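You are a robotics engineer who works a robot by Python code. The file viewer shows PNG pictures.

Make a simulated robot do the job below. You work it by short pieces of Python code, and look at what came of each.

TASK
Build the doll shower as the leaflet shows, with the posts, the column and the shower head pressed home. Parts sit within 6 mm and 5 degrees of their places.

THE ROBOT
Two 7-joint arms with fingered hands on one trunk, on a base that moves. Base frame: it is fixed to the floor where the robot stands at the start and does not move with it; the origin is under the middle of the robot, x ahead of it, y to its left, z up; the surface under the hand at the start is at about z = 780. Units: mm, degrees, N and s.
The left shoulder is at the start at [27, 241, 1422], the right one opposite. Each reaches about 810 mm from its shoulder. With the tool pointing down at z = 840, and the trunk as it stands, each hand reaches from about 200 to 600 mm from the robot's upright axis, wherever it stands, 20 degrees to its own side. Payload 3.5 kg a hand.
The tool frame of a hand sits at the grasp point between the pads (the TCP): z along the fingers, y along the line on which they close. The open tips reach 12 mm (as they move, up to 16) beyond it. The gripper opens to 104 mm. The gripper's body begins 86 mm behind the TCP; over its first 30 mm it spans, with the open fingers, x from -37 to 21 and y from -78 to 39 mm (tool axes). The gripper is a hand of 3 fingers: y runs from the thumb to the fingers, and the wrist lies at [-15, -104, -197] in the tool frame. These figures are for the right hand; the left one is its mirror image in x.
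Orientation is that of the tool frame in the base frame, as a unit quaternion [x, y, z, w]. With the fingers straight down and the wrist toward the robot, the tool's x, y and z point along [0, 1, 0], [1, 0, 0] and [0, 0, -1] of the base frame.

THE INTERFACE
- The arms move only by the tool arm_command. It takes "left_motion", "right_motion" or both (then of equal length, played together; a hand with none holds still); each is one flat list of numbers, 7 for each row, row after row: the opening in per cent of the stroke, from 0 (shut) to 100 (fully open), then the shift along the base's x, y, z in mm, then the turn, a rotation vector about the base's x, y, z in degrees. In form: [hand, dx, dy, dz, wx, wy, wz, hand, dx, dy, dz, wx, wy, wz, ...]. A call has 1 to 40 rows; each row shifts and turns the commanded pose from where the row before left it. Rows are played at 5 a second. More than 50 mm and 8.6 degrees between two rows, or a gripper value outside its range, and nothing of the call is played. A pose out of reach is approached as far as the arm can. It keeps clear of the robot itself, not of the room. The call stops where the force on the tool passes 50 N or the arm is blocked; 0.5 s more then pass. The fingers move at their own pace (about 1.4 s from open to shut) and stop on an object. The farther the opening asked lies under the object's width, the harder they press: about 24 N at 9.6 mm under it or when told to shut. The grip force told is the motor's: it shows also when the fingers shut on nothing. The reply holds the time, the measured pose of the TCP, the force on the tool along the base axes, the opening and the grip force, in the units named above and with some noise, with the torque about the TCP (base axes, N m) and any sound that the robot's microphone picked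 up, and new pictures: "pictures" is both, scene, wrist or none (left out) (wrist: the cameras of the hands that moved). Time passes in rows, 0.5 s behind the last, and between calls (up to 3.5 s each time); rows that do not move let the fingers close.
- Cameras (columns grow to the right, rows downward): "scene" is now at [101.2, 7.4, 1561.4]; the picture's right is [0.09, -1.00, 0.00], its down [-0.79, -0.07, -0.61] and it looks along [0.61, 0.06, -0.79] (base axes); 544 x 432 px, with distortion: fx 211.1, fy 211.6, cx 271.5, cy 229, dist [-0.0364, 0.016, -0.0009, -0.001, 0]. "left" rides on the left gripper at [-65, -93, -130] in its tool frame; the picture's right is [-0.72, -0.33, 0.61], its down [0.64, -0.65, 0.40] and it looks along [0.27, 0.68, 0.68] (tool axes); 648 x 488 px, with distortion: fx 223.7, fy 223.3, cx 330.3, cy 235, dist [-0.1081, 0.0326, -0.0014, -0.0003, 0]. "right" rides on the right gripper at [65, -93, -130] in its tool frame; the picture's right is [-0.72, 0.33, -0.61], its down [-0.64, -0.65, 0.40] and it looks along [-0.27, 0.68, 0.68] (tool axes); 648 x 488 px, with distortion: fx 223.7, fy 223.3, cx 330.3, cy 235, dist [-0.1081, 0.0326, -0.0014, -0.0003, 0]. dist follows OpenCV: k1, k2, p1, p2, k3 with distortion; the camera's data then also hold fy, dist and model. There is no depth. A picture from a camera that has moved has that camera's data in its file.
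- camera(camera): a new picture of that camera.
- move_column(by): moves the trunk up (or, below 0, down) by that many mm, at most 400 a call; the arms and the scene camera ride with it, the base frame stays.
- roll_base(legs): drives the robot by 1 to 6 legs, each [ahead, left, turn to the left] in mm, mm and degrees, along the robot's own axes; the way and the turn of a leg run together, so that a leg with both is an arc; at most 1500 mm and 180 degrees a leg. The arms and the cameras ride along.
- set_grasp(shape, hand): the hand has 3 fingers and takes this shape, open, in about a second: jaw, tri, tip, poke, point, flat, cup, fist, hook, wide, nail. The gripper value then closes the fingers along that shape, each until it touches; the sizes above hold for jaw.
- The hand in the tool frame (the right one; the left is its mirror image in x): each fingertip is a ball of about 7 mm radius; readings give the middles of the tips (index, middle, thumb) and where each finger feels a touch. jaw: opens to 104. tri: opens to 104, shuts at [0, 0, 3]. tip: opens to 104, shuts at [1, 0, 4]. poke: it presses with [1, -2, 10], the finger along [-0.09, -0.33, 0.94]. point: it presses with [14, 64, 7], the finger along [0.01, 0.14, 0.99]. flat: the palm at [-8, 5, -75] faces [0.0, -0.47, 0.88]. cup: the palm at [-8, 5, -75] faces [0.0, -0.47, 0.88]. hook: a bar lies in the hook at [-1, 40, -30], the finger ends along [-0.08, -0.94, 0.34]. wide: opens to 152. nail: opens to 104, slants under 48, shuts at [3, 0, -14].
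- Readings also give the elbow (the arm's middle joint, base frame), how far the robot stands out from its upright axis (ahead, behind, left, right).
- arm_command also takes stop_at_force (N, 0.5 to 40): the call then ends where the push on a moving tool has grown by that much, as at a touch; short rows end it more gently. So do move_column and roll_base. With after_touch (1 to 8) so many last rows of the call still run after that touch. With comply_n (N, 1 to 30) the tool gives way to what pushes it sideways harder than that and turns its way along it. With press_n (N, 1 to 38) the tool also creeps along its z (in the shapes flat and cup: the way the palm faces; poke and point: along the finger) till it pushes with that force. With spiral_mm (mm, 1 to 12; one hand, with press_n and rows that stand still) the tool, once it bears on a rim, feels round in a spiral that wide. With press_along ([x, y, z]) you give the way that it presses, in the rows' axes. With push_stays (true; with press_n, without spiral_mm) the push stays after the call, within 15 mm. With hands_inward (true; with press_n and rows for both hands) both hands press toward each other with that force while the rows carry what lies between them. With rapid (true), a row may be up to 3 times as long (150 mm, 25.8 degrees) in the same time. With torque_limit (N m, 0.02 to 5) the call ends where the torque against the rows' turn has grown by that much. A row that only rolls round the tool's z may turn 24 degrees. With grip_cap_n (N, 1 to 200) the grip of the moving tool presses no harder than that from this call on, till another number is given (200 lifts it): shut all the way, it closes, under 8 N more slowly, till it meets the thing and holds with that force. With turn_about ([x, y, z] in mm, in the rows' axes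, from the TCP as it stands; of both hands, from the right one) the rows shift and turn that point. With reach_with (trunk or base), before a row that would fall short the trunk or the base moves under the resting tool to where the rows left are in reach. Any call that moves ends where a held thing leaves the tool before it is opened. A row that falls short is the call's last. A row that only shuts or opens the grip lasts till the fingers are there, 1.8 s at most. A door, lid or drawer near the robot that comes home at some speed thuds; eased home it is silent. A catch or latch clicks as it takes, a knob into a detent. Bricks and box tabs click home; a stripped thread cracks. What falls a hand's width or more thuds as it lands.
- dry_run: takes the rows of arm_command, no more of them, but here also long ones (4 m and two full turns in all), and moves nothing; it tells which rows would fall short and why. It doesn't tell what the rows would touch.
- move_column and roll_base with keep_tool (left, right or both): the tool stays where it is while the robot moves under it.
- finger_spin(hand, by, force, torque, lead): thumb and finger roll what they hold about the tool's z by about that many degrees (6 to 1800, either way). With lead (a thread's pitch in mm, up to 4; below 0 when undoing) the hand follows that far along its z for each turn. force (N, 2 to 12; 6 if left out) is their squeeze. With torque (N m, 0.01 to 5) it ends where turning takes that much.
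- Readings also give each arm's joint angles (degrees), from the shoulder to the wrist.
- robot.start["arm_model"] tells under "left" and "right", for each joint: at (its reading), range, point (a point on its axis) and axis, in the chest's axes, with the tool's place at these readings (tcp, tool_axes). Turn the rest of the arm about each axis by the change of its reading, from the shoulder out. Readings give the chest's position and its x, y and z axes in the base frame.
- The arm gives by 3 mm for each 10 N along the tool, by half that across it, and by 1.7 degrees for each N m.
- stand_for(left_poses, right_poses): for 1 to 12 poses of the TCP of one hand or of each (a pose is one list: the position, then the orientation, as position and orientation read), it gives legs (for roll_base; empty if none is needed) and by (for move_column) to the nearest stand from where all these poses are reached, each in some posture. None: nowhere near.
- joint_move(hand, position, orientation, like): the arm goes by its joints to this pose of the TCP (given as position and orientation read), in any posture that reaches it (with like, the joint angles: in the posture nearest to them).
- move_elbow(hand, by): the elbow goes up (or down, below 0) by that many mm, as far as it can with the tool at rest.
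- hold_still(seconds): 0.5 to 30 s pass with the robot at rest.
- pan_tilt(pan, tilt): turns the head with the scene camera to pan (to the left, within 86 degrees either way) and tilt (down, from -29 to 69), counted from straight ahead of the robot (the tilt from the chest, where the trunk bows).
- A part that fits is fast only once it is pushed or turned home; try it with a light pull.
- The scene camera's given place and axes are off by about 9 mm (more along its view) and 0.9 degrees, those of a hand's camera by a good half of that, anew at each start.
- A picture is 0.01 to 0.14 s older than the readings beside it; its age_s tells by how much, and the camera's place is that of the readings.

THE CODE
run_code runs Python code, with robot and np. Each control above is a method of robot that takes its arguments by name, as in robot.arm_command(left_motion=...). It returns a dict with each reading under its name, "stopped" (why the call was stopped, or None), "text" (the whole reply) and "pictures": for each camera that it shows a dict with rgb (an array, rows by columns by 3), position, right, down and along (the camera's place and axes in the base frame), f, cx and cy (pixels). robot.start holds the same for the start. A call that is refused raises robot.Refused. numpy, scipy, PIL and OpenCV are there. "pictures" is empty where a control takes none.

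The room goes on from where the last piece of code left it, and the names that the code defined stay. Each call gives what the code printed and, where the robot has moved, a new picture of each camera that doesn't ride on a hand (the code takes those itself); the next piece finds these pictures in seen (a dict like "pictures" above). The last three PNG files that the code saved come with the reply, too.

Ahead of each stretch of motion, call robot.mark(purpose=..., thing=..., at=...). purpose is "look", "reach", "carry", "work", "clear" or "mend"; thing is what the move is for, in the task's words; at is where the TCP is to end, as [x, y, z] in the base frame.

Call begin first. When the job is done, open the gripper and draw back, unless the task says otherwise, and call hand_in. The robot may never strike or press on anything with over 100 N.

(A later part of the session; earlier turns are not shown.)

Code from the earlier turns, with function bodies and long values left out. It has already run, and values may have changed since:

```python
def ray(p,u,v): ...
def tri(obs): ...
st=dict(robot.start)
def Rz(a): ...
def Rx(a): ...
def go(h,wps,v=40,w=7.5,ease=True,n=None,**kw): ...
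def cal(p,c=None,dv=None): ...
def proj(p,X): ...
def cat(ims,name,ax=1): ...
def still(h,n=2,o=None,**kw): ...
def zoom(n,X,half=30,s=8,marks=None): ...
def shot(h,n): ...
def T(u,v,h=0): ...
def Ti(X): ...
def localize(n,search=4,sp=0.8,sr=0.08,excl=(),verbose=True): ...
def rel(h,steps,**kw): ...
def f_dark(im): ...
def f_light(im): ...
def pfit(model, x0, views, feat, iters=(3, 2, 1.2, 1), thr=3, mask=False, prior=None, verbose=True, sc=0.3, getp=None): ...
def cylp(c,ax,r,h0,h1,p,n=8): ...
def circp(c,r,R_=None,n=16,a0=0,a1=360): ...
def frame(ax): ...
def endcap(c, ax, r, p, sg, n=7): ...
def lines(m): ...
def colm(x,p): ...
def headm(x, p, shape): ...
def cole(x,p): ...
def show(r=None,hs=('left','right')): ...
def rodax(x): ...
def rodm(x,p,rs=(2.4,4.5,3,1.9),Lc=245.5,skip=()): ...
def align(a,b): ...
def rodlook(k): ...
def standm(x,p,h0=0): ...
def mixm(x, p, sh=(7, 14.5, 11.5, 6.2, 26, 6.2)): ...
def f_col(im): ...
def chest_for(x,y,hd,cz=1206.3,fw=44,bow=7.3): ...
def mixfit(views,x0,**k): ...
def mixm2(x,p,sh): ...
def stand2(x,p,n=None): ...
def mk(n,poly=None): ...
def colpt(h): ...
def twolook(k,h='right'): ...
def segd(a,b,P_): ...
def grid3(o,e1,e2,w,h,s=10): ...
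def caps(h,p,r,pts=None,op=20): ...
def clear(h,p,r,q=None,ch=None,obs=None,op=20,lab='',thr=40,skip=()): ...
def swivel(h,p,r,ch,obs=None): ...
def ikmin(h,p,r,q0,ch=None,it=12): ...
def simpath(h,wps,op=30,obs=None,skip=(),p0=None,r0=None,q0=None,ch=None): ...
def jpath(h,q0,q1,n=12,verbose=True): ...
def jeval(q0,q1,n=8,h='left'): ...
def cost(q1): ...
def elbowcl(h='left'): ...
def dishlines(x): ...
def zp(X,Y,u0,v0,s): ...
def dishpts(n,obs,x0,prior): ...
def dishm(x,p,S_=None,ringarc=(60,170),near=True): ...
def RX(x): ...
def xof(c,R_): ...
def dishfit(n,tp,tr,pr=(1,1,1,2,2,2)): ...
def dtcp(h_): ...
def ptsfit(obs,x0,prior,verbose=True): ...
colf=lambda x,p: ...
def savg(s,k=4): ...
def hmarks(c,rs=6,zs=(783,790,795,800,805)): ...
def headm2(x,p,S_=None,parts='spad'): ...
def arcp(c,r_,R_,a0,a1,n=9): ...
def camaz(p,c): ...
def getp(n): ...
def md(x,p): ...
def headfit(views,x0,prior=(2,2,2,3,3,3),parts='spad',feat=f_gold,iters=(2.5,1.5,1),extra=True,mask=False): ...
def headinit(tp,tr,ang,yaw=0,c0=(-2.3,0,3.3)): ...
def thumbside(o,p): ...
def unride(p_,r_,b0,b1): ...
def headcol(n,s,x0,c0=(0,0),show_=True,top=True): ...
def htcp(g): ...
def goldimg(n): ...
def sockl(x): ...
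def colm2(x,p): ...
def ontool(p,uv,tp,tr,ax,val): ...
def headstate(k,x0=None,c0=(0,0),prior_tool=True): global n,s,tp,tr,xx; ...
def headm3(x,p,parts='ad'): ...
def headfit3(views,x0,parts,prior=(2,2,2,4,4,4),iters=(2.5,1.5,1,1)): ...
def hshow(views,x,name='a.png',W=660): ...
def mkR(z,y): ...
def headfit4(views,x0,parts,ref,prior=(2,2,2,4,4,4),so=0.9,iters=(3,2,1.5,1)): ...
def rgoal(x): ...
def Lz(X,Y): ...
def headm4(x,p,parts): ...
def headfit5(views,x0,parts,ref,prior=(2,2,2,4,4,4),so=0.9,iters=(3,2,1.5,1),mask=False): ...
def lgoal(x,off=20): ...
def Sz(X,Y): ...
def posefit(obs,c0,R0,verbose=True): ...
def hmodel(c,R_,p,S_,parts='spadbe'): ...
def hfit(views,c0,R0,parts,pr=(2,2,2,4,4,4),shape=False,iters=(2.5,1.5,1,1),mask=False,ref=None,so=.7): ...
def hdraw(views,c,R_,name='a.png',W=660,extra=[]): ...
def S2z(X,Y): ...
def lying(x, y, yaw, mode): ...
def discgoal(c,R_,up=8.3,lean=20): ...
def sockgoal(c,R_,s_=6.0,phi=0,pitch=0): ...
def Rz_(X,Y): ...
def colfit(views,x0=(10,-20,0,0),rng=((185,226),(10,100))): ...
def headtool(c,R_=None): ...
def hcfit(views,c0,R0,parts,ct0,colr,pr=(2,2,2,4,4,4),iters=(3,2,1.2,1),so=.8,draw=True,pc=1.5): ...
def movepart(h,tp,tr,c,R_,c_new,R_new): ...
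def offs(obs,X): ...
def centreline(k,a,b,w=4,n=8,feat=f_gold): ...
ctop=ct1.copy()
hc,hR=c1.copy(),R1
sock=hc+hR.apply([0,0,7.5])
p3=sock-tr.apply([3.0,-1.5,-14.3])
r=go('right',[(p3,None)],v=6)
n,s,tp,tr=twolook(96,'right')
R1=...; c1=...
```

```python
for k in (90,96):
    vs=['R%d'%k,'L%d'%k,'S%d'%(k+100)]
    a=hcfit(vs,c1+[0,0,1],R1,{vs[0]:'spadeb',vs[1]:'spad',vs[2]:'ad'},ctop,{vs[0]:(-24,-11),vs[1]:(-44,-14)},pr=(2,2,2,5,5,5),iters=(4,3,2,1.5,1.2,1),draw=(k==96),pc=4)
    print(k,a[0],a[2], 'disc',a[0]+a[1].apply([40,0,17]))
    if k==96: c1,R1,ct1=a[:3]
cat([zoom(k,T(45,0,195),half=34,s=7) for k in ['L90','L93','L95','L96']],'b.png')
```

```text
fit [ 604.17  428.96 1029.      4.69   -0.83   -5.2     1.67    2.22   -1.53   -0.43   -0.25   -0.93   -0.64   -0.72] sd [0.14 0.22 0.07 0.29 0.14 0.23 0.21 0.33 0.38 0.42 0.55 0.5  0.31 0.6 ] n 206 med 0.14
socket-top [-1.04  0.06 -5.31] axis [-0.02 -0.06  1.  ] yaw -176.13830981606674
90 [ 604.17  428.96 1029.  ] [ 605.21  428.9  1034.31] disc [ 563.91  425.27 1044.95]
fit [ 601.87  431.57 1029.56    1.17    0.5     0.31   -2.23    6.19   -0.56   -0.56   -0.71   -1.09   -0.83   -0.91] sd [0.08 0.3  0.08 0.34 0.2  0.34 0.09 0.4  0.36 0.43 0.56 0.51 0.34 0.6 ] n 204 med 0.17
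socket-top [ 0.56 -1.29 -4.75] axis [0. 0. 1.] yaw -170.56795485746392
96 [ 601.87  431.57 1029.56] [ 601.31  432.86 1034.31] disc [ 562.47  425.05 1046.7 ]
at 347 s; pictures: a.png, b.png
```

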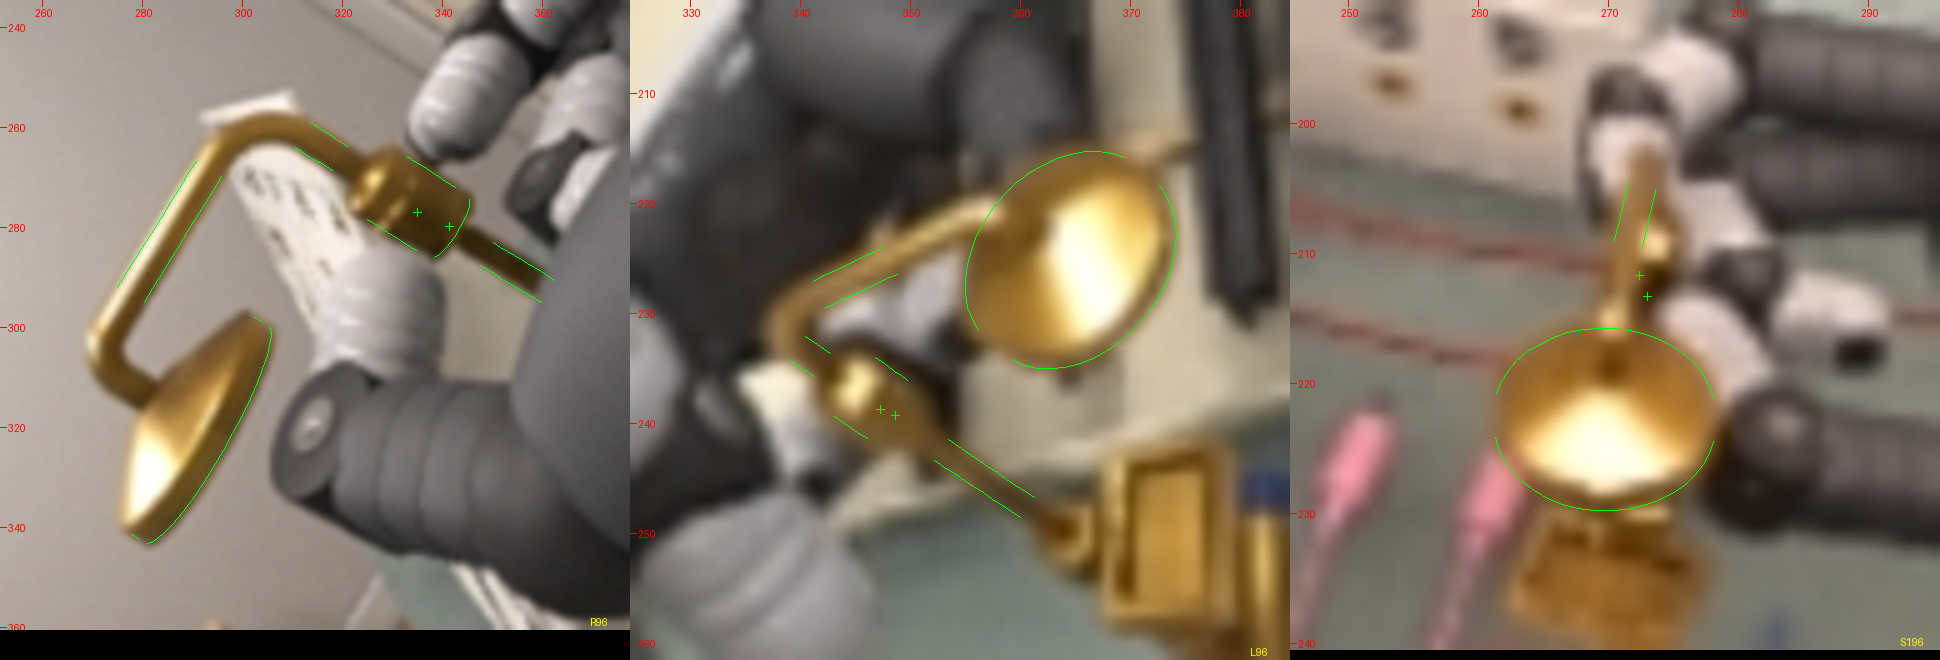

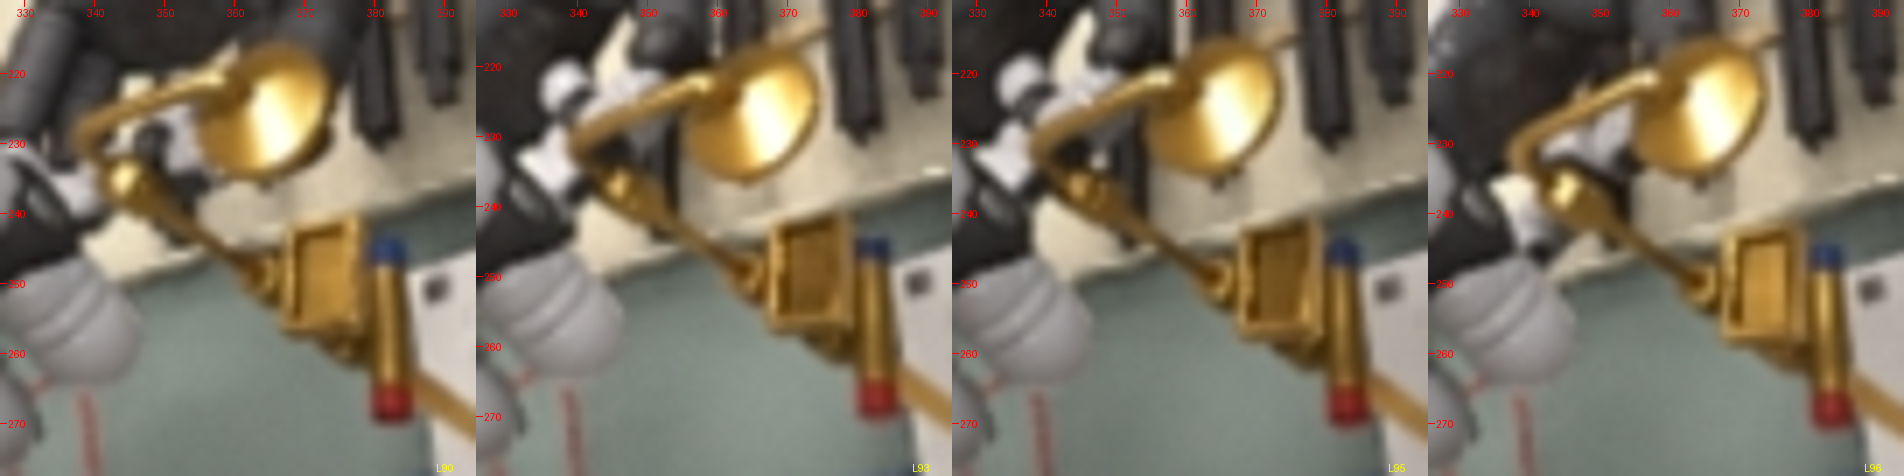

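```python
hc,hR=c1.copy(),R1
print(tr.inv().apply(hc+hR.apply([0,0,7.5])-tp))
robot.mark(purpose='work',thing='shower head',at=list(map(float,tp)))
r=still('right',1,o=0,grip_cap_n=10)
r=rel('right',[(0,0,0.7)]*6+[(0,0,0)]*2,stop_at_force=3.2); print(r.get('heard'),r.get('right_mean force'))
n,s,tp,tr=twolook(97,'right'); shot('left','L97'); localize('L97')
vs=[n,'L97',s]
c1,R1,ct1,x1=hcfit(vs,hc+[0,0,1],hR,{vs[0]:'pade',vs[1]:'spad',vs[2]:'ad'},ct1,{vs[0]:(-24,-14),vs[1]:(-44,-14)},pr=(2,2,2,5,5,5),iters=(4,3,2,1.5,1.2,1),pc=4)
print(c1,tp)
```

```text
[  4.71   0.2  -11.55]
t 347.8 stopped None
right [ 594.6  441.1 1034.9] rv [97.83 29.68 24.34] F [0.1, -1.0, -0.1] M [-0.02, 0.03, 0.02] w 7.3 gf 9.9 J [26.6, 21.9, -35.0, 100.5, 115.8, -34.4, 17.3]
  touch right [[4.1, 4.3, -13.2], None, [2.8, -6.9, -14.8]] tips [[3.7, 8.3, -14.1], [-8.6, -2.7, -51.0], [2.9, -11.7, -16.1]]
t 349.3 stopped stopped in row 5 (right hand): the force on the tool changed by as much as was asked; the commanded pose now lies on the row's line, as far along as the tool got
right [ 595.8  440.9 1036.8] rv [97.88 29.69 24.45] F [0.0, 0.0, -0.7] M [0.03, 0.04, 0.01] w 5.5 gf 10.0 J [26.7, 21.9, -34.9, 100.6, 115.8, -34.3, 17.5]
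  !! stopped in row 5 (right hand): the force on the tool changed by as much as was asked; the commanded pose now lies on the row's line, as far along as the tool got
  touch right [[2.9, 4.1, -13.1], None, [3.1, -6.0, -14.7]] tips [[3.2, 8.2, -14.1], [-7.6, -2.1, -59.0], [2.9, -11.7, -16.1]]
None None
loc R97 121 med 0.08 [ 1.92 -0.33 -0.58  0.04  0.12  0.12] sd [0.22 0.23 0.11]
loc S197 372 med 0.09 [-0.09  0.24 -0.04  0.02 -0.01  0.01] sd [0.21 0.22 0.12]
loc L97 202 med 0.18 [-0.32 -0.16  0.25 -0.05 -0.01 -0.02] sd [0.21 0.24 0.13]
fit [ 601.29  430.1  1030.52    0.17   -3.4    -1.49   -0.47   -1.6    -0.46   -0.48   -0.87   -0.99   -1.18   -0.88] sd [0.13 0.44 0.12 0.43 0.3  0.37 0.11 0.44 0.34 0.45 0.56 0.52 0.38 0.61] n 186 med 0.2
socket-top [ 0.44 -1.15 -3.79] axis [-0.06 -0.    1.  ] yaw -172.047824187627
[ 601.29  430.1  1030.52] [ 595.47  441.49 1036.24]
at 349 s; pictures: scene, a.png
```

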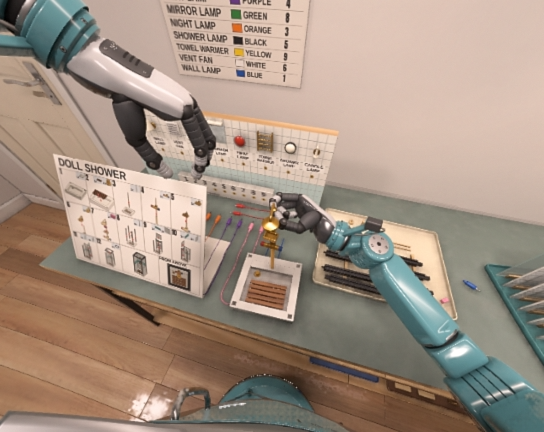

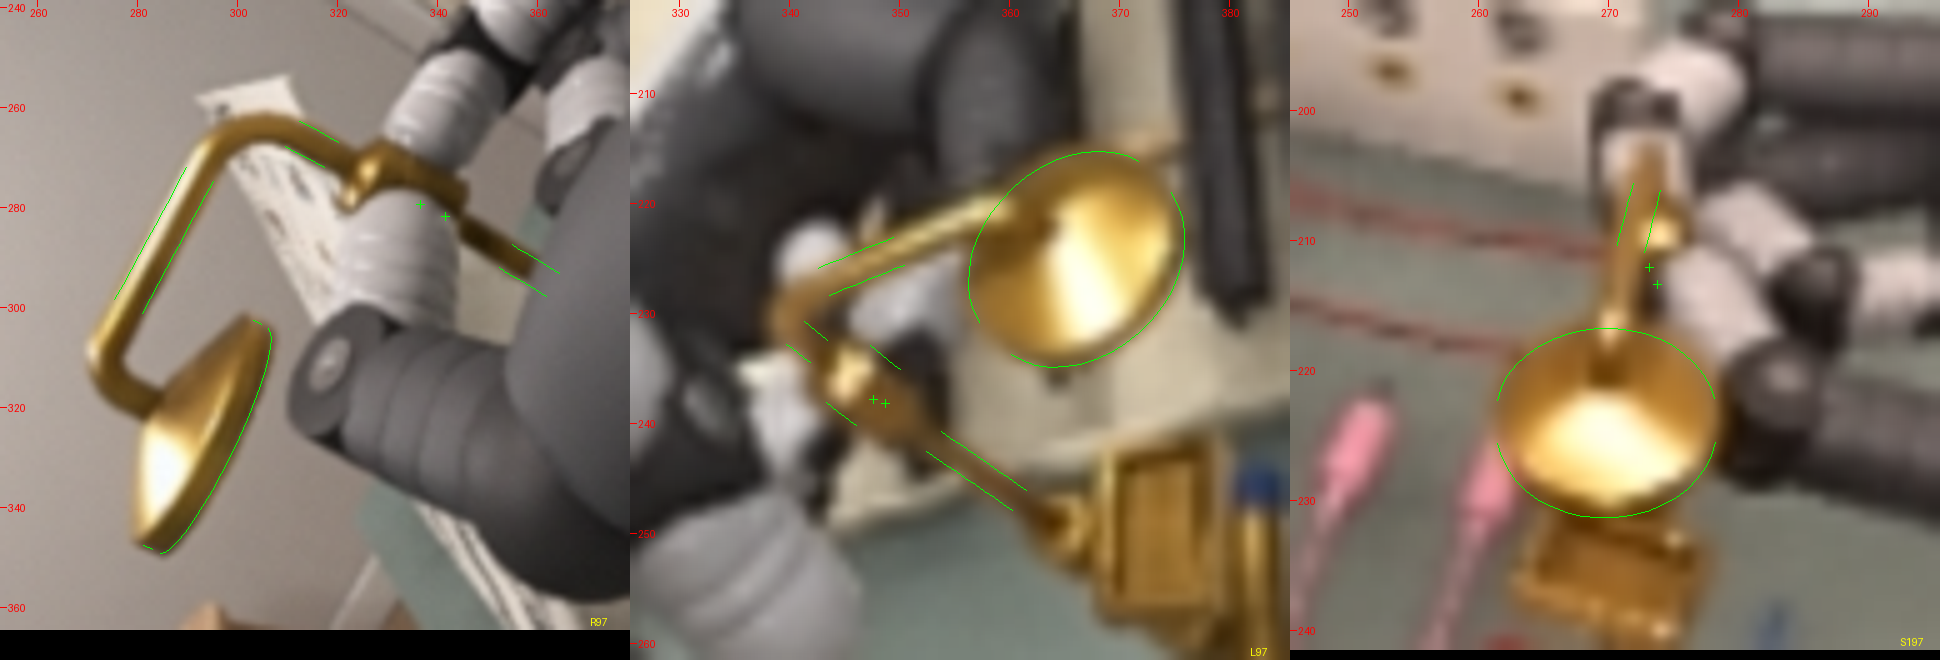

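```python
hc,hR=c1.copy(),R1
r=rel('right',[(0,0,0.9)]*3+[(0,0,0)]*3); print(r.get('heard'),r.get('right_mean force'))
n,s,tp,tr=twolook(98,'right'); shot('left','L98'); localize('L98')
vs=[n,'L98',s]
c1,R1,ct1,x1=hcfit(vs,hc+[0,0,1],hR,{vs[0]:'pade',vs[1]:'spad',vs[2]:'ad'},ct1,{vs[0]:(-20,-12),vs[1]:(-44,-14)},pr=(2,2,2,5,5,5),iters=(4,3,2,1.5,1.2,1),pc=4)
print(c1,tp)
cat([zoom(k,T(45,0,120),half=50,s=6) for k in ['L96','L97','L98']],'b.png')
```

```text
t 350.6 stopped None
right [ 595.2  441.9 1039.8] rv [97.88 29.69 24.45] F [1.0, -0.5, -2.0] M [0.03, 0.01, 0.02] w 5.5 gf 9.9 J [27.0, 22.2, -35.1, 100.9, 115.5, -34.1, 18.1]
  touch right [[2.7, 3.1, -13.2], None, [2.2, -7.7, -14.0]] tips [[3.2, 8.2, -14.1], [-7.6, -2.1, -59.0], [2.9, -11.7, -16.1]]
None [-0.19, -0.1, -2.83]
loc R98 122 med 0.08 [ 0.25 -1.46  0.72  0.03  0.11  0.13] sd [0.23 0.23 0.11]
loc S198 373 med 0.08 [-0.03  0.22 -0.02  0.03 -0.01  0.01] sd [0.21 0.22 0.12]
loc L98 203 med 0.18 [-0.36 -0.12  0.33 -0.04 -0.01 -0.03] sd [0.21 0.24 0.13]
fit [ 601.64  430.66 1032.37   -0.51   -1.43    0.09    0.62   -0.21   -0.56   -0.28   -0.72   -0.6    -1.3    -0.71] sd [0.13 0.45 0.13 0.4  0.29 0.39 0.11 0.45 0.34 0.46 0.55 0.52 0.38 0.61] n 178 med 0.19
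socket-top [ 0.17 -0.38 -1.94] axis [-0.08  0.01  1.  ] yaw -171.90887574974602
[ 601.64  430.66 1032.37] [ 595.77  441.61 1038.49]
at 351 s; pictures: scene, a.png, b.png
```

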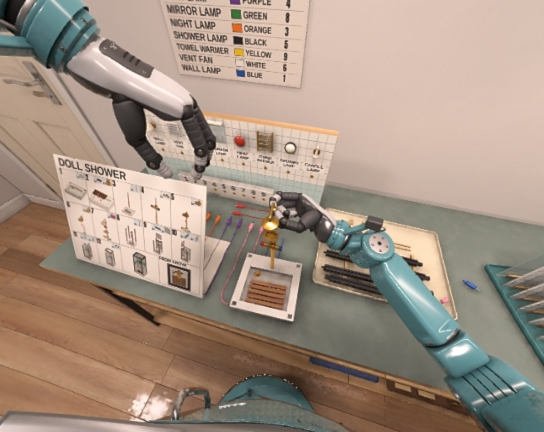

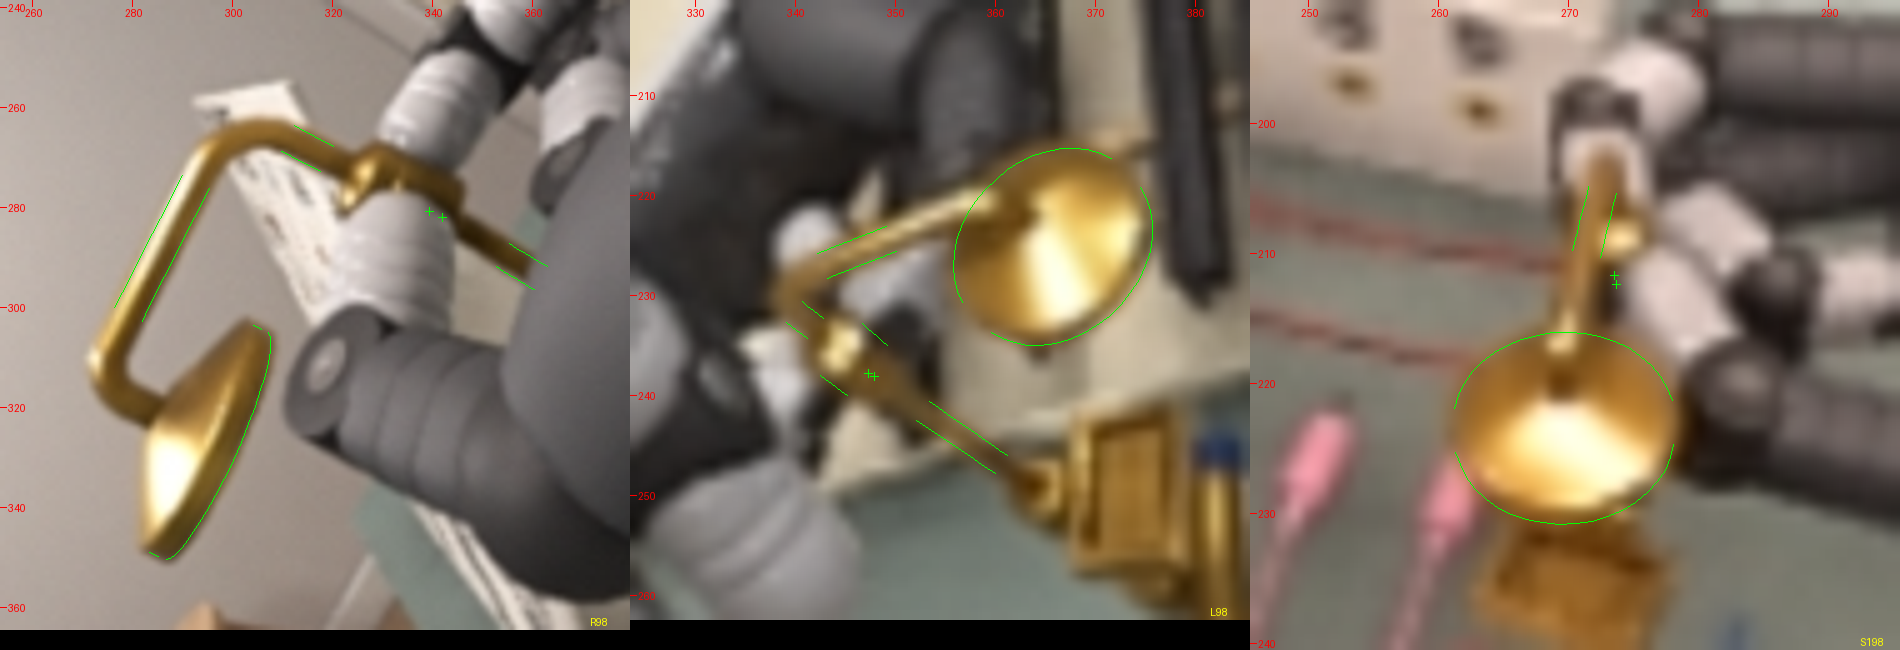

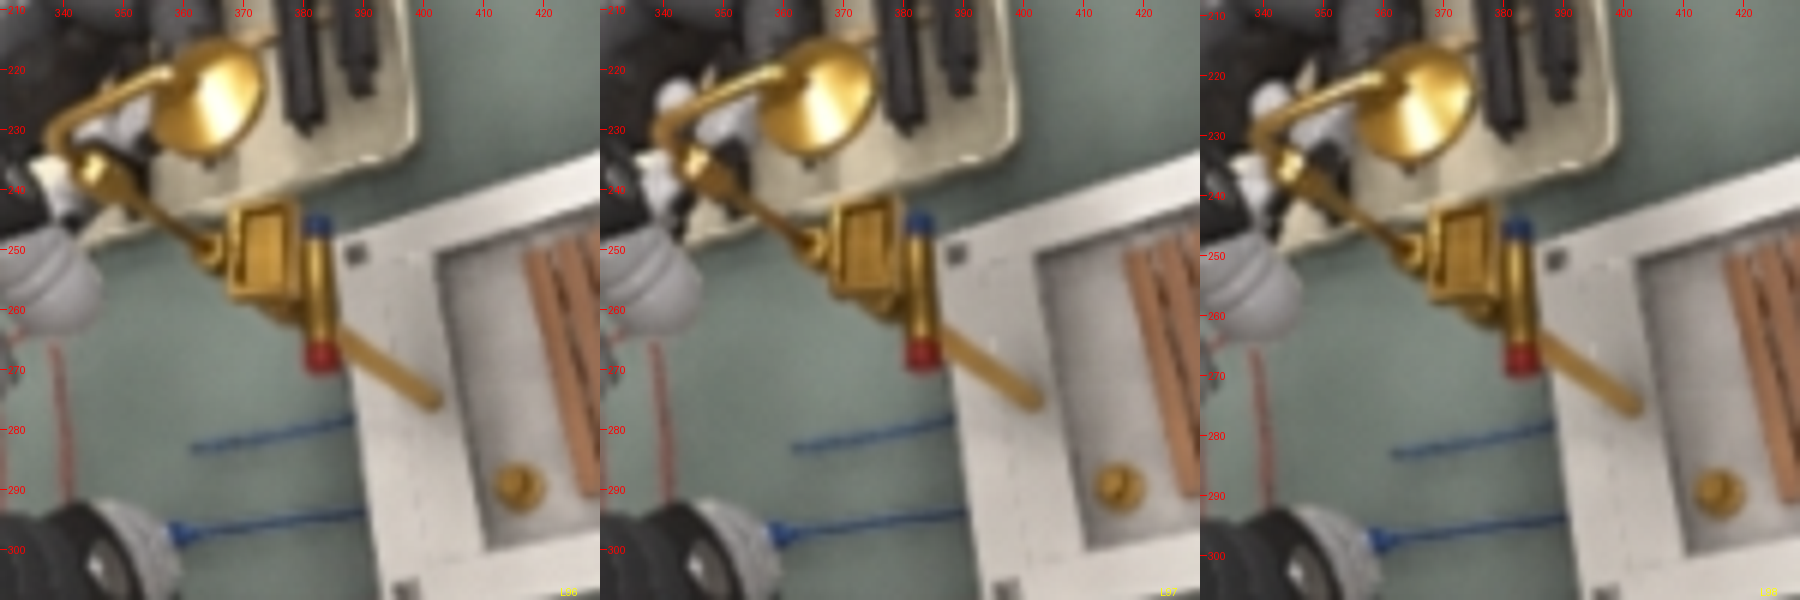

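```python
hc,hR=c1.copy(),R1
r=rel('right',[(0.3,-0.3,-1.2,0,0,-0.6)]*3+[(0,0,0)]*3); print(r.get('heard'),r.get('right_mean force'))
n,s,tp,tr=twolook(99,'right'); shot('left','L99'); localize('L99')
vs=[n,'L99',s]
c1,R1,ct1,x1=hcfit(vs,hc+[1,-1,-2.5],hR,{vs[0]:'pade',vs[1]:'spad',vs[2]:'ad'},ct1,{vs[0]:(-20,-12),vs[1]:(-44,-14)},pr=(2,2,2,5,5,5),iters=(4,3,2,1.5,1.2,1),pc=4)
print(c1,tp)
```

```text
t 351.9 stopped None
right [ 595.7  440.3 1037.3] rv [98.17 28.05 23.19] F [0.3, -0.3, 3.5] M [-0.02, -0.02, -0.01] w 5.4 gf 10.4 J [25.9, 22.2, -34.9, 101.7, 114.7, -32.3, 17.9]
  touch right [[3.1, 4.6, -14.0], None, [2.3, -6.7, -14.1]] tips [[3.2, 8.2, -14.1], [-7.6, -2.1, -59.0], [2.9, -11.7, -16.1]]
None [-0.02, 0.25, 2.69]
loc R99 118 med 0.08 [ 0.3  -0.76 -0.46 -0.03  0.07 -0.03] sd [0.29 0.24 0.17]
loc S199 373 med 0.09 [ 0.03  0.22  0.02  0.02 -0.01  0.01] sd [0.21 0.22 0.12]
loc L99 203 med 0.19 [-0.4  -0.08  0.31 -0.04 -0.   -0.03] sd [0.21 0.24 0.13]
fit [ 601.32  430.02 1032.04    4.26    5.32   -0.34   -0.33   -1.12   -0.31    0.01   -1.22   -1.36   -0.83   -1.  ] sd [0.14 0.43 0.13 0.42 0.3  0.38 0.08 0.43 0.35 0.46 0.54 0.5  0.36 0.6 ] n 206 med 0.2
socket-top [ 0.18  0.1  -2.27] axis [ 0.01 -0.07  1.  ] yaw -172.4349515516541
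[ 601.32  430.02 1032.04] [ 596.49  440.89 1036.41]
at 352 s; pictures: scene, a.png
```

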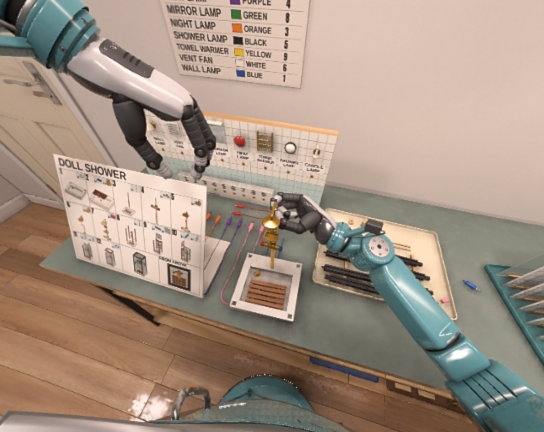

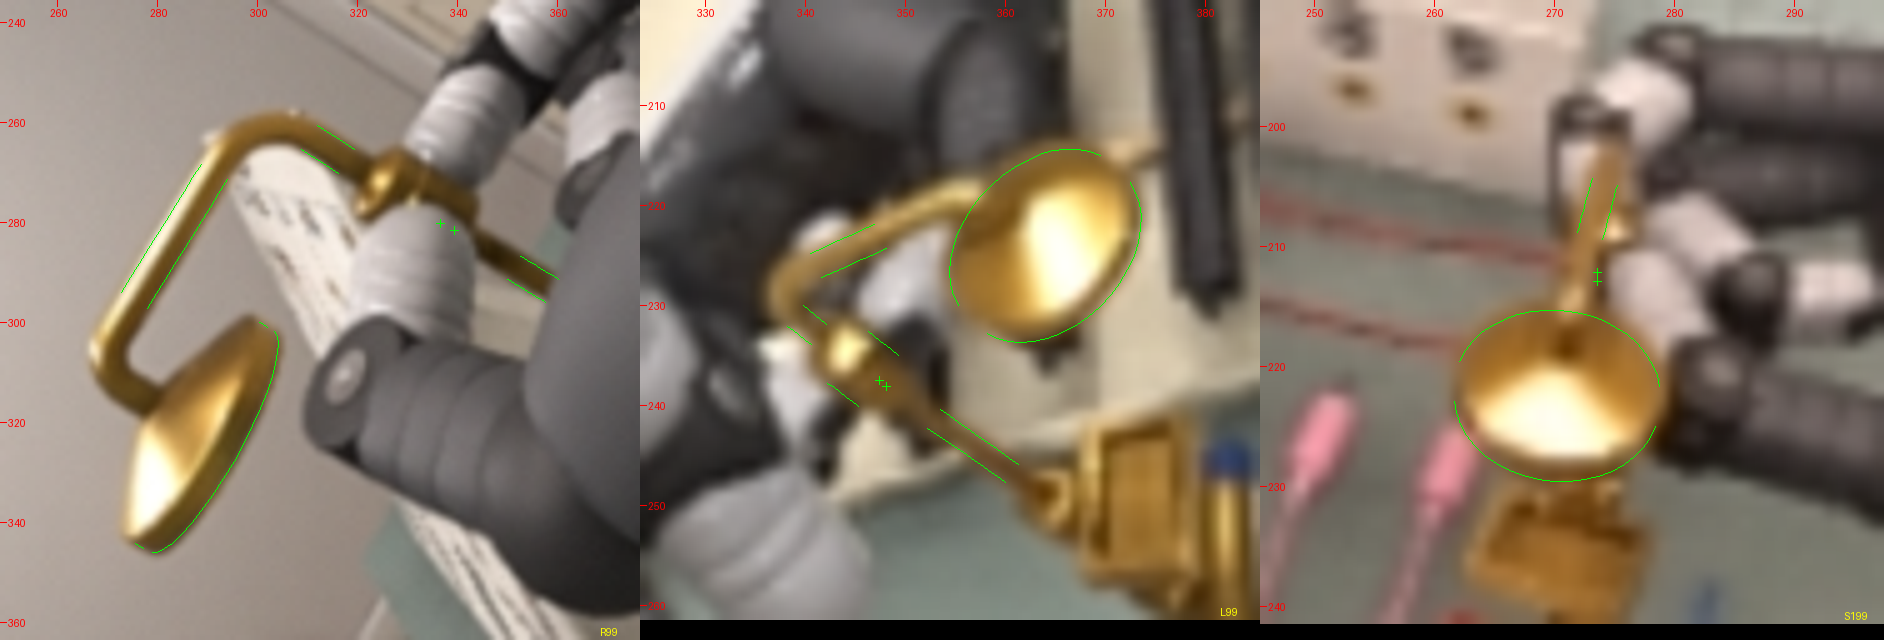

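```python
def blob(k,X,fn,half=7):
    p=cal(k); u,v=proj(p,X)[0]; x0,y0=int(round(u))-half,int(round(v))-half
    im=p['rgb'][y0:y0+2*half+1,x0:x0+2*half+1].astype('f4'); w=np.clip(fn(im),0,None); yy,xx=np.mgrid[:2*half+1,:2*half+1]
    return np.array([x0+(w*xx).sum()/w.sum(),y0+(w*yy).sum()/w.sum()])
fr=lambda im:(im[...,0]-im[...,1])/(im.sum(-1)+10)-0.2
fb=lambda im:(im[...,2]-im[...,0])/(im.sum(-1)+10)-0.05
Xr=tri([('L96',383,268),('S196',260.8,243)]) if False else None
pl=cal('L96'); ps_=cal('S196'); print(pl['position'],ps_['position'])
def tri2(obs):
    A=np.zeros((3,3));b=np.zeros(3)
    for k,uv in obs:
        p=cal(k); d=ray(p,*uv); M=np.eye(3)-np.outer(d,d); A+=M; b+=M@p['position']
    return np.linalg.solve(A,b)
Xr=tri2([('L96',(383,268)),('S196',(260.8,243))]); Xb=tri2([('L96',(382.5,246)),('S196',(279.5,247))]); print(Ti(Xr),Ti(Xb))
for k in range(85,100):
    l,s_='L%d'%k,'S%d'%(k+100)
    a=tri2([(l,blob(l,Xr,fr,5)),(s_,blob(s_,Xr,fr,4))]); b_=tri2([(l,blob(l,Xb,fb,4)),(s_,blob(s_,Xb,fb,3))])
    print(k,Ti(a),Ti(b_),'yaw',round(np.degrees(np.arctan2(*(Ti(a)-Ti(b_))[1::-1])),1))
```

```text
[ 413.73  591.93 1297.23] [ 323.13  345.54 1340.28]
[ 36.73  25.78 130.87] [ 32.7  -18.8  132.62]
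85 [ 38.76  20.94 128.82] [ 33.04 -23.02 130.29] yaw 82.6
86 [ 38.76  21.08 129.03] [ 32.83 -23.12 130.05] yaw 82.4
87 [ 38.92  21.02 128.73] [ 32.8  -22.93 130.45] yaw 82.1
88 [ 39.17  21.18 128.54] [ 33.52 -22.91 130.42] yaw 82.7
89 [ 38.55  21.21 128.1 ] [ 33.47 -22.69 130.22] yaw 83.4
90 [ 38.98  21.9  127.72] [ 33.5  -21.97 130.27] yaw 82.9
91 [ 38.66  22.06 128.  ] [ 33.42 -22.09 130.12] yaw 83.2
92 [ 38.18  22.04 128.01] [ 32.83 -22.12 129.73] yaw 83.1
93 [ 37.63  23.02 128.74] [ 32.53 -21.13 129.01] yaw 83.4
94 [ 38.    22.85 128.24] [ 32.55 -21.35 130.22] yaw 83.0
95 [ 38.29  23.13 127.86] [ 32.89 -21.01 130.48] yaw 83.0
96 [ 38.14  24.05 127.62] [ 32.74 -20.45 129.77] yaw 83.1
97 [ 37.52  23.25 127.87] [ 32.03 -20.96 129.74] yaw 82.9
98 [ 37.59  23.25 128.46] [ 32.25 -21.03 130.05] yaw 83.1
99 [ 37.36  23.03 128.32] [ 32.39 -21.52 129.61] yaw 83.6
at 352 s; pictures: none, as the robot has not moved
```

```python
hc,hR=c1.copy(),R1
robot.mark(purpose='work',thing='shower head',at=list(map(float,tp-[0,0,8])))
def hlook(k,c,R_,draw=True,pa='pade'):
    global n,s,tp,tr,c1,R1,ct1
    n,s,tp,tr=twolook(k,'right'); l='L%d'%k; shot('left',l); localize(l,verbose=False); vs=[n,l,s]
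    c1,R1,ct1,x1=hcfit(vs,c,R_,{vs[0]:pa,vs[1]:'spad',vs[2]:'ad'},ct1,{vs[0]:(-22,-14),vs[1]:(-44,-16)},pr=(2,2,2,5,5,5),iters=(4,3,2,1.5,1.2,1),pc=4,draw=draw)
    print('head',c1,'tool',tp,'socket in tool',tr.inv().apply(c1-tp))
r=rel('right',[(0.25,0.2,-0.9)]*3+[(0,0,-0.9)]*9,stop_at_force=9.5); print(r.get('heard'),r.get('right_mean force'))
hlook(100,hc+[0.5,0.5,-4],Rz(-172.5))
```

```text
t 354.6 stopped None
right [ 596.9  440.2 1027.6] rv [98.35 27.98 23.21] F [-1.2, 0.4, 5.7] M [-0.05, -0.03, 0.0] w 5.0 gf 10.0 J [25.0, 21.2, -34.2, 100.2, 115.4, -33.5, 15.5]
  touch right [[2.4, 2.3, -10.7], None, [3.6, -7.8, -10.8]] tips [[4.1, 8.1, -14.2], [-7.6, -2.1, -59.0], [4.2, -12.3, -16.1]]
None None
loc R100 120 med 0.08 [ 0.77 -1.45  0.69  0.02  0.02  0.03] sd [0.28 0.24 0.17]
loc S200 376 med 0.08 [-0.01  0.27  0.03  0.03 -0.02  0.01] sd [0.2  0.22 0.12]
fit [ 600.54  431.59 1026.57   -0.62    0.01   -7.76   -1.03    1.9    -0.57   -0.51   -0.41   -0.64   -0.31   -0.6 ] sd [0.13 0.46 0.12 0.43 0.28 0.35 0.08 0.47 0.36 0.47 0.56 0.51 0.41 0.61] n 190 med 0.19
socket-top [ 0.43 -0.23 -7.74] axis [0.   0.01 1.  ] yaw 179.7367149389384
head [ 600.54  431.59 1026.57] tool [ 596.48  441.43 1027.49] socket in tool [  1.13  -1.75 -10.48]
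at 355 s; pictures: scene, a.png
```

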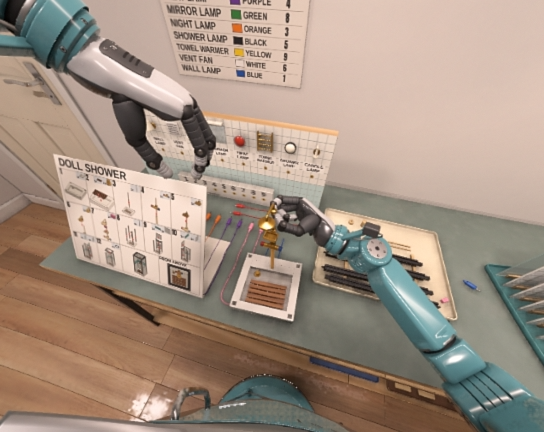

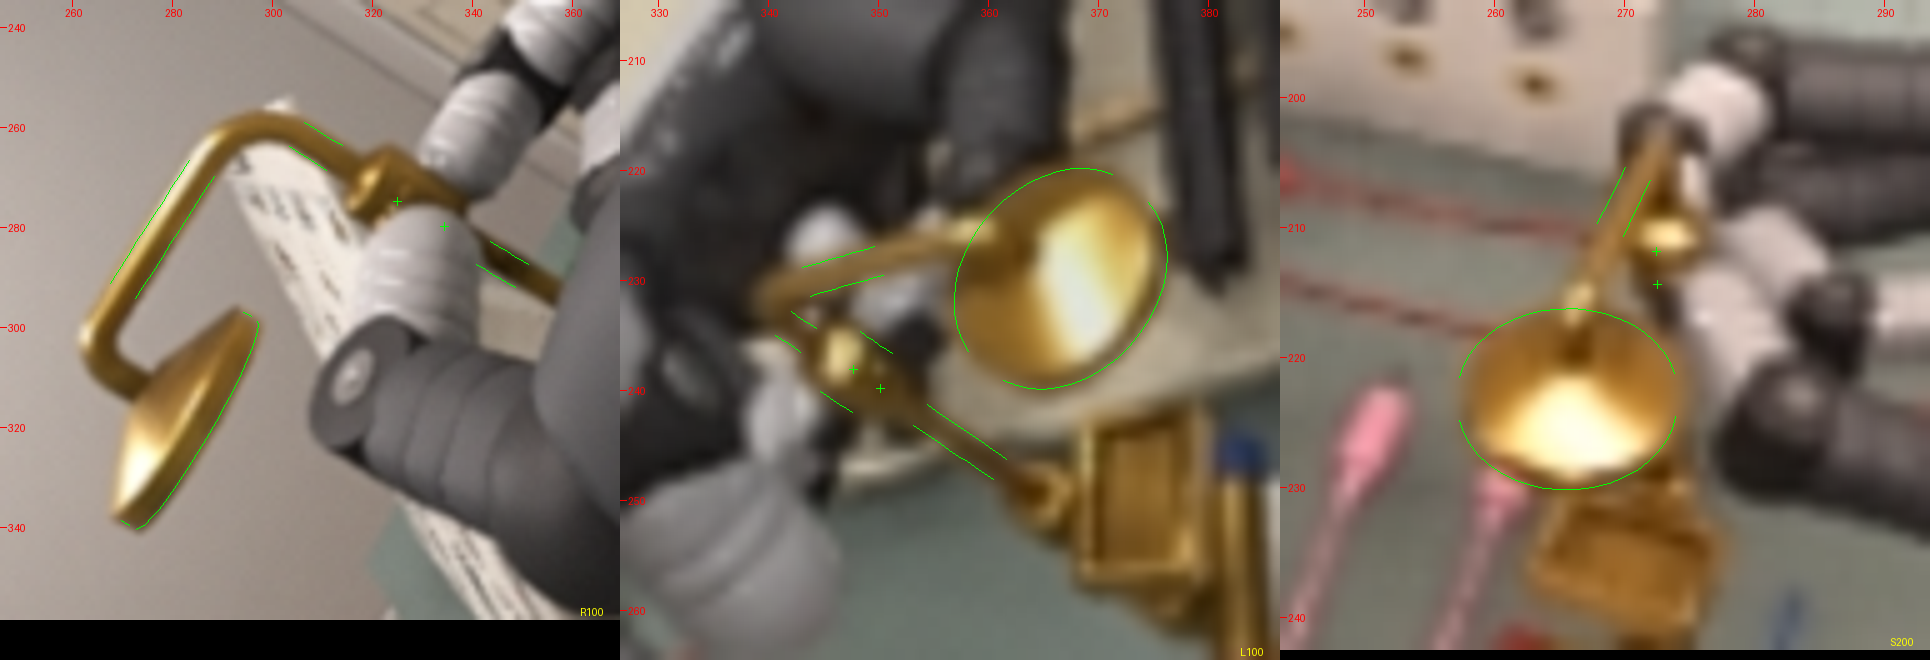

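```python
hc,hR=c1.copy(),R1
r=rel('right',[(0.4,-0.4,1.3,0,0,2.1)]*3+[(0,0,0)]*2,turn_about=list(map(float,hc-tp))); print(r.get('heard'),r.get('right_mean force'))
hlook(101,hc+[1,-1,0],Rz(-174))
```

```text
t 355.7 stopped None
right [ 596.9  438.5 1029.2] rv [96.92 33.43 27.71] F [0.3, 0.4, -1.3] M [-0.02, -0.03, 0.01] w 5.0 gf 10.3 J [28.3, 20.2, -33.5, 95.2, 119.1, -42.0, 13.8]
  touch right [[0.7, 3.1, -11.0], None, [3.1, -6.8, -10.7]] tips [[4.1, 8.1, -14.2], [-7.6, -2.1, -59.0], [4.7, -11.4, -15.8]]
None [0.17, 0.2, 0.05]
loc R101 133 med 0.09 [ 1.23 -0.65  0.1  -0.14  0.13  0.03] sd [0.19 0.22 0.08]
loc S201 375 med 0.08 [-0.02  0.22  0.04  0.03 -0.01  0.01] sd [0.21 0.22 0.12]
fit [ 602.11  429.6  1026.27    0.44    0.38   -4.53    1.71   -2.38   -0.48   -0.3    -0.74   -1.15   -1.21   -0.95] sd [0.14 0.5  0.12 0.42 0.29 0.35 0.1  0.54 0.36 0.49 0.57 0.51 0.42 0.61] n 195 med 0.19
socket-top [ 0.29  0.16 -8.04] axis [ 0.01 -0.01  1.  ] yaw -178.53064982884806
head [ 602.11  429.6  1026.27] tool [ 597.11  439.02 1028.05] socket in tool [  0.28  -1.88 -10.65]
at 356 s; pictures: scene, a.png
```

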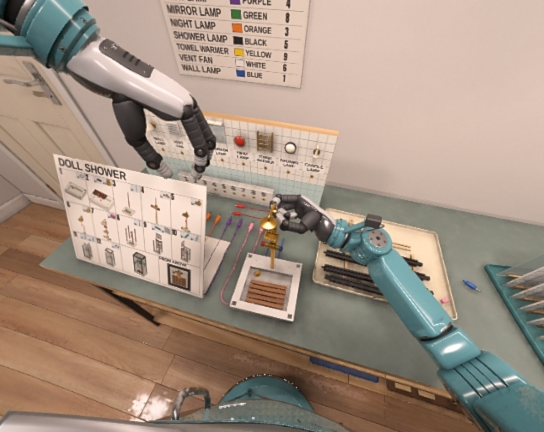

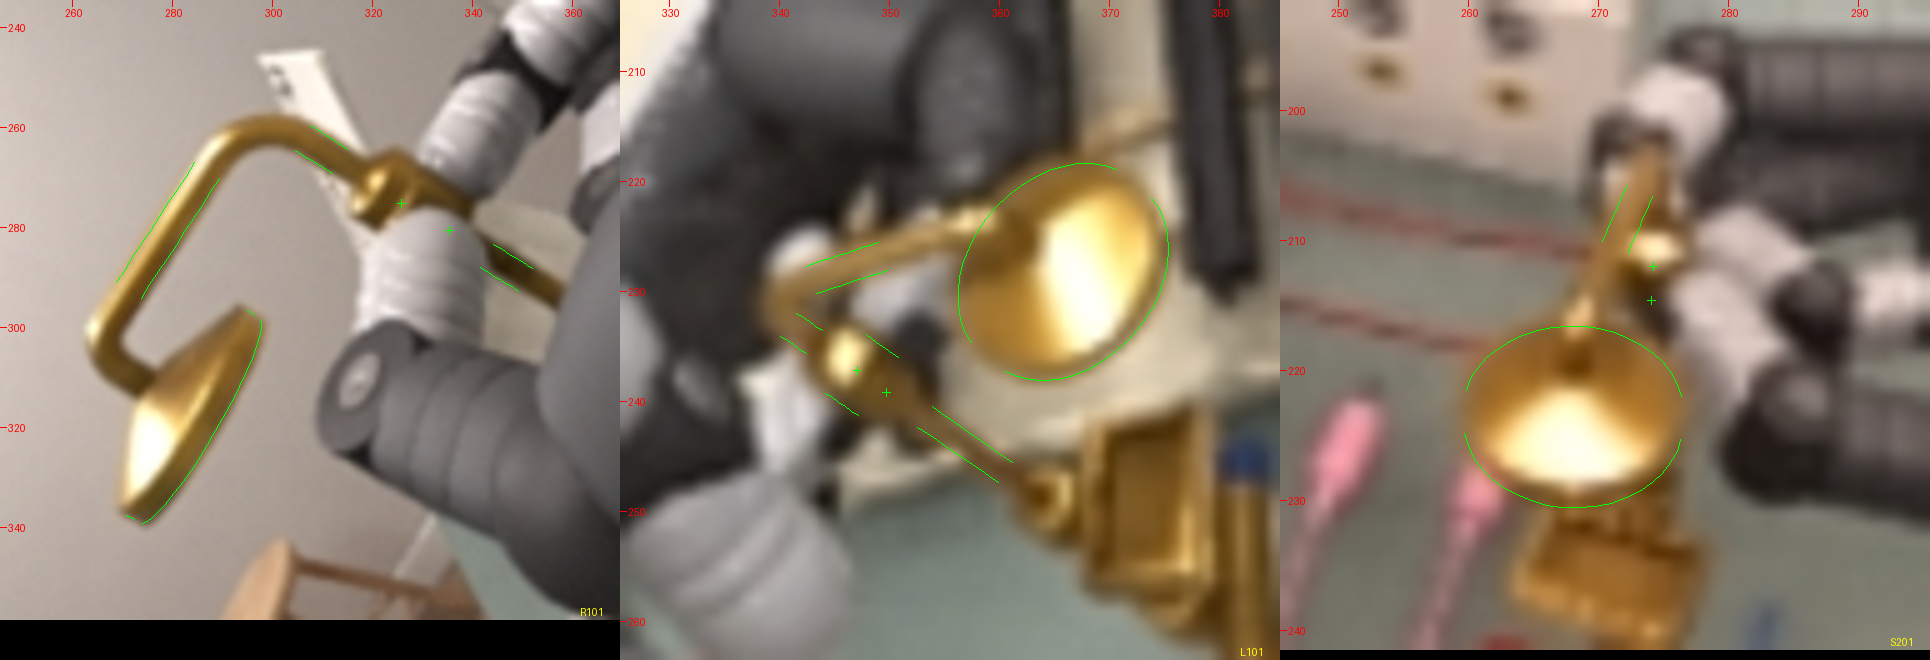

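```python
sv=(c1.copy(),R1,ct1.copy())
for k,z0 in ((92,1029),(93,1026),(94,1027.5),(95,1028.5)):
    vs=['R%d'%k,'L%d'%k,'S%d'%(k+100)]
    a=hcfit(vs,np.array([602.5,428.5,z0]),Rz(-174),{vs[0]:'spade',vs[1]:'spad',vs[2]:'ad'},ct1,{vs[1]:(-44,-14)},pr=(2,2,2,5,5,5),iters=(4,3,2,1.5,1.2,1),draw=False,pc=4)
    print(k,a[0])
for k in (96,99,100,101):
    l,s_='L%d'%k,'S%d'%(k+100)
    a=tri2([(l,blob(l,Xr,fr,5)),(s_,blob(s_,Xr,fr,4))]); b_=tri2([(l,blob(l,Xb,fb,4)),(s_,blob(s_,Xb,fb,3))])
    print(k,Ti(a),Ti(b_),'yaw',round(np.degrees(np.arctan2(*(Ti(a)-Ti(b_))[1::-1])),1))
cat([zoom(k,T(50,0,228),half=16,s=9) for k in ['L90','L92','L93','L94','L95','L96','L101']],'a.png')
cat([zoom(k,T(35,0,228),half=16,s=9) for k in ['S190','S192','S193','S194','S195','S196','S201']],'b.png')
```

```text
fit [ 602.41  428.48 1029.54    1.2    -1.47   -1.05    0.55   -0.55   -0.24   -0.59   -1.     -1.     -0.37   -0.67] sd [0.09 0.43 0.12 0.47 0.3  0.37 2.98 2.61 0.37 0.49 0.57 0.52 0.39 0.6 ] n 170 med 0.18
socket-top [ 0.04 -0.41 -4.77] axis [-0.03 -0.02  1.  ] yaw -175.0645806843755
92 [ 602.41  428.48 1029.54]
fit [ 602.45  429.82 1025.82    1.64    0.74   -0.78    0.58    1.03   -0.41   -0.51   -1.46   -1.07   -0.8    -0.92] sd [0.08 0.4  0.12 0.49 0.3  0.34 3.02 2.6  0.37 0.48 0.56 0.51 0.38 0.61] n 167 med 0.14
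socket-top [ 0.05 -0.65 -8.49] axis [ 0.01 -0.03  1.  ] yaw -174.7764818336909
93 [ 602.45  429.82 1025.82]
fit [ 602.44  429.97 1027.     -0.46   -0.28    1.7     0.9     0.37   -0.37   -0.64   -0.98   -1.03   -0.53   -0.75] sd [0.09 0.42 0.12 0.43 0.28 0.35 2.99 2.59 0.37 0.48 0.57 0.51 0.39 0.6 ] n 172 med 0.18
socket-top [-0.28  0.16 -7.31] axis [-0.01  0.01  1.  ] yaw -172.3026472731763
94 [ 602.44  429.97 1027.  ]
fit [ 602.5   430.7  1029.36   -0.4     0.27    2.72    1.55    1.01   -0.42   -0.73   -1.22   -1.25   -0.42   -0.86] sd [0.09 0.43 0.12 0.46 0.3  0.37 3.02 2.58 0.38 0.49 0.57 0.52 0.4  0.61] n 166 med 0.22
socket-top [-0.87  0.25 -4.95] axis [0.   0.01 1.  ] yaw -171.28121118494923
95 [ 602.5   430.7  1029.36]
96 [ 38.14  24.05 127.62] [ 32.74 -20.45 129.77] yaw 83.1
99 [ 37.36  23.03 128.32] [ 32.39 -21.52 129.61] yaw 83.6
100 [ 36.93  23.45 128.14] [ 31.59 -20.72 129.7 ] yaw 83.1
101 [ 38.35  22.33 127.27] [ 32.83 -21.98 129.62] yaw 82.9
at 356 s; pictures: none, as the robot has not moved
```

```python
c1,R1,ct1=sv; hc,hR=c1.copy(),R1
pipe=hc+np.array([0,0,21.0]); p3=pipe-tr.apply([3.5,-1.8,-15.0]); print(p3-tp)
robot.mark(purpose='reach',thing='shower head',at=list(map(float,p3)))
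r=still('right',1,o=17)
st['right_position']=tp
r=go('right',[(tp+(p3-tp)*[1,1,0.6],None),(p3,None)],v=7)
hlook(102,hc,hR,pa='spa'); print('pipe in tool',tr.inv().apply(c1+[0,0,21]-tp))
```

```text
[-3.08  3.8  18.68]
t 357.0 stopped None
right [ 597.   438.6 1029.6] rv [96.92 33.43 27.71] F [1.4, 0.4, 0.5] M [0.02, -0.02, 0.02] w 17.0 gf 0.1 J [28.3, 20.2, -33.5, 95.2, 119.2, -42.0, 13.9]
t 358.1 stopped None
right [ 593.9  443.1 1045.7] rv [96.92 33.43 27.71] F [0.5, 0.3, -0.1] M [-0.02, 0.01, -0.01] w 17.0 gf 0.1 J [29.7, 21.1, -34.7, 98.2, 117.3, -39.5, 18.2]
loc R102 129 med 0.09 [ 0.95 -1.04 -1.19 -0.04  0.11  0.02] sd [0.2  0.23 0.09]
loc S202 371 med 0.09 [-0.01  0.27  0.01  0.02 -0.01  0.01] sd [0.21 0.23 0.13]
fit [ 601.92  427.   1026.87   -6.72   -1.89   -1.17    0.6    -0.15   -0.03   -0.6    -0.19   -0.5    -0.2    -0.14] sd [0.12 0.62 0.2  0.56 0.4  0.35 3.   2.61 0.38 0.58 0.61 0.52 0.55 0.62] n 153 med 0.18
socket-top [-0.5  -2.29 -7.44] axis [-0.03  0.11  0.99] yaw -179.63909589608664
head [ 601.92  427.   1026.87] tool [ 593.92  443.5  1046.3 ] socket in tool [-15.59  -3.94 -21.33]
pipe in tool [  5.01  -3.88 -17.28]
at 358 s; pictures: scene, a.png
```

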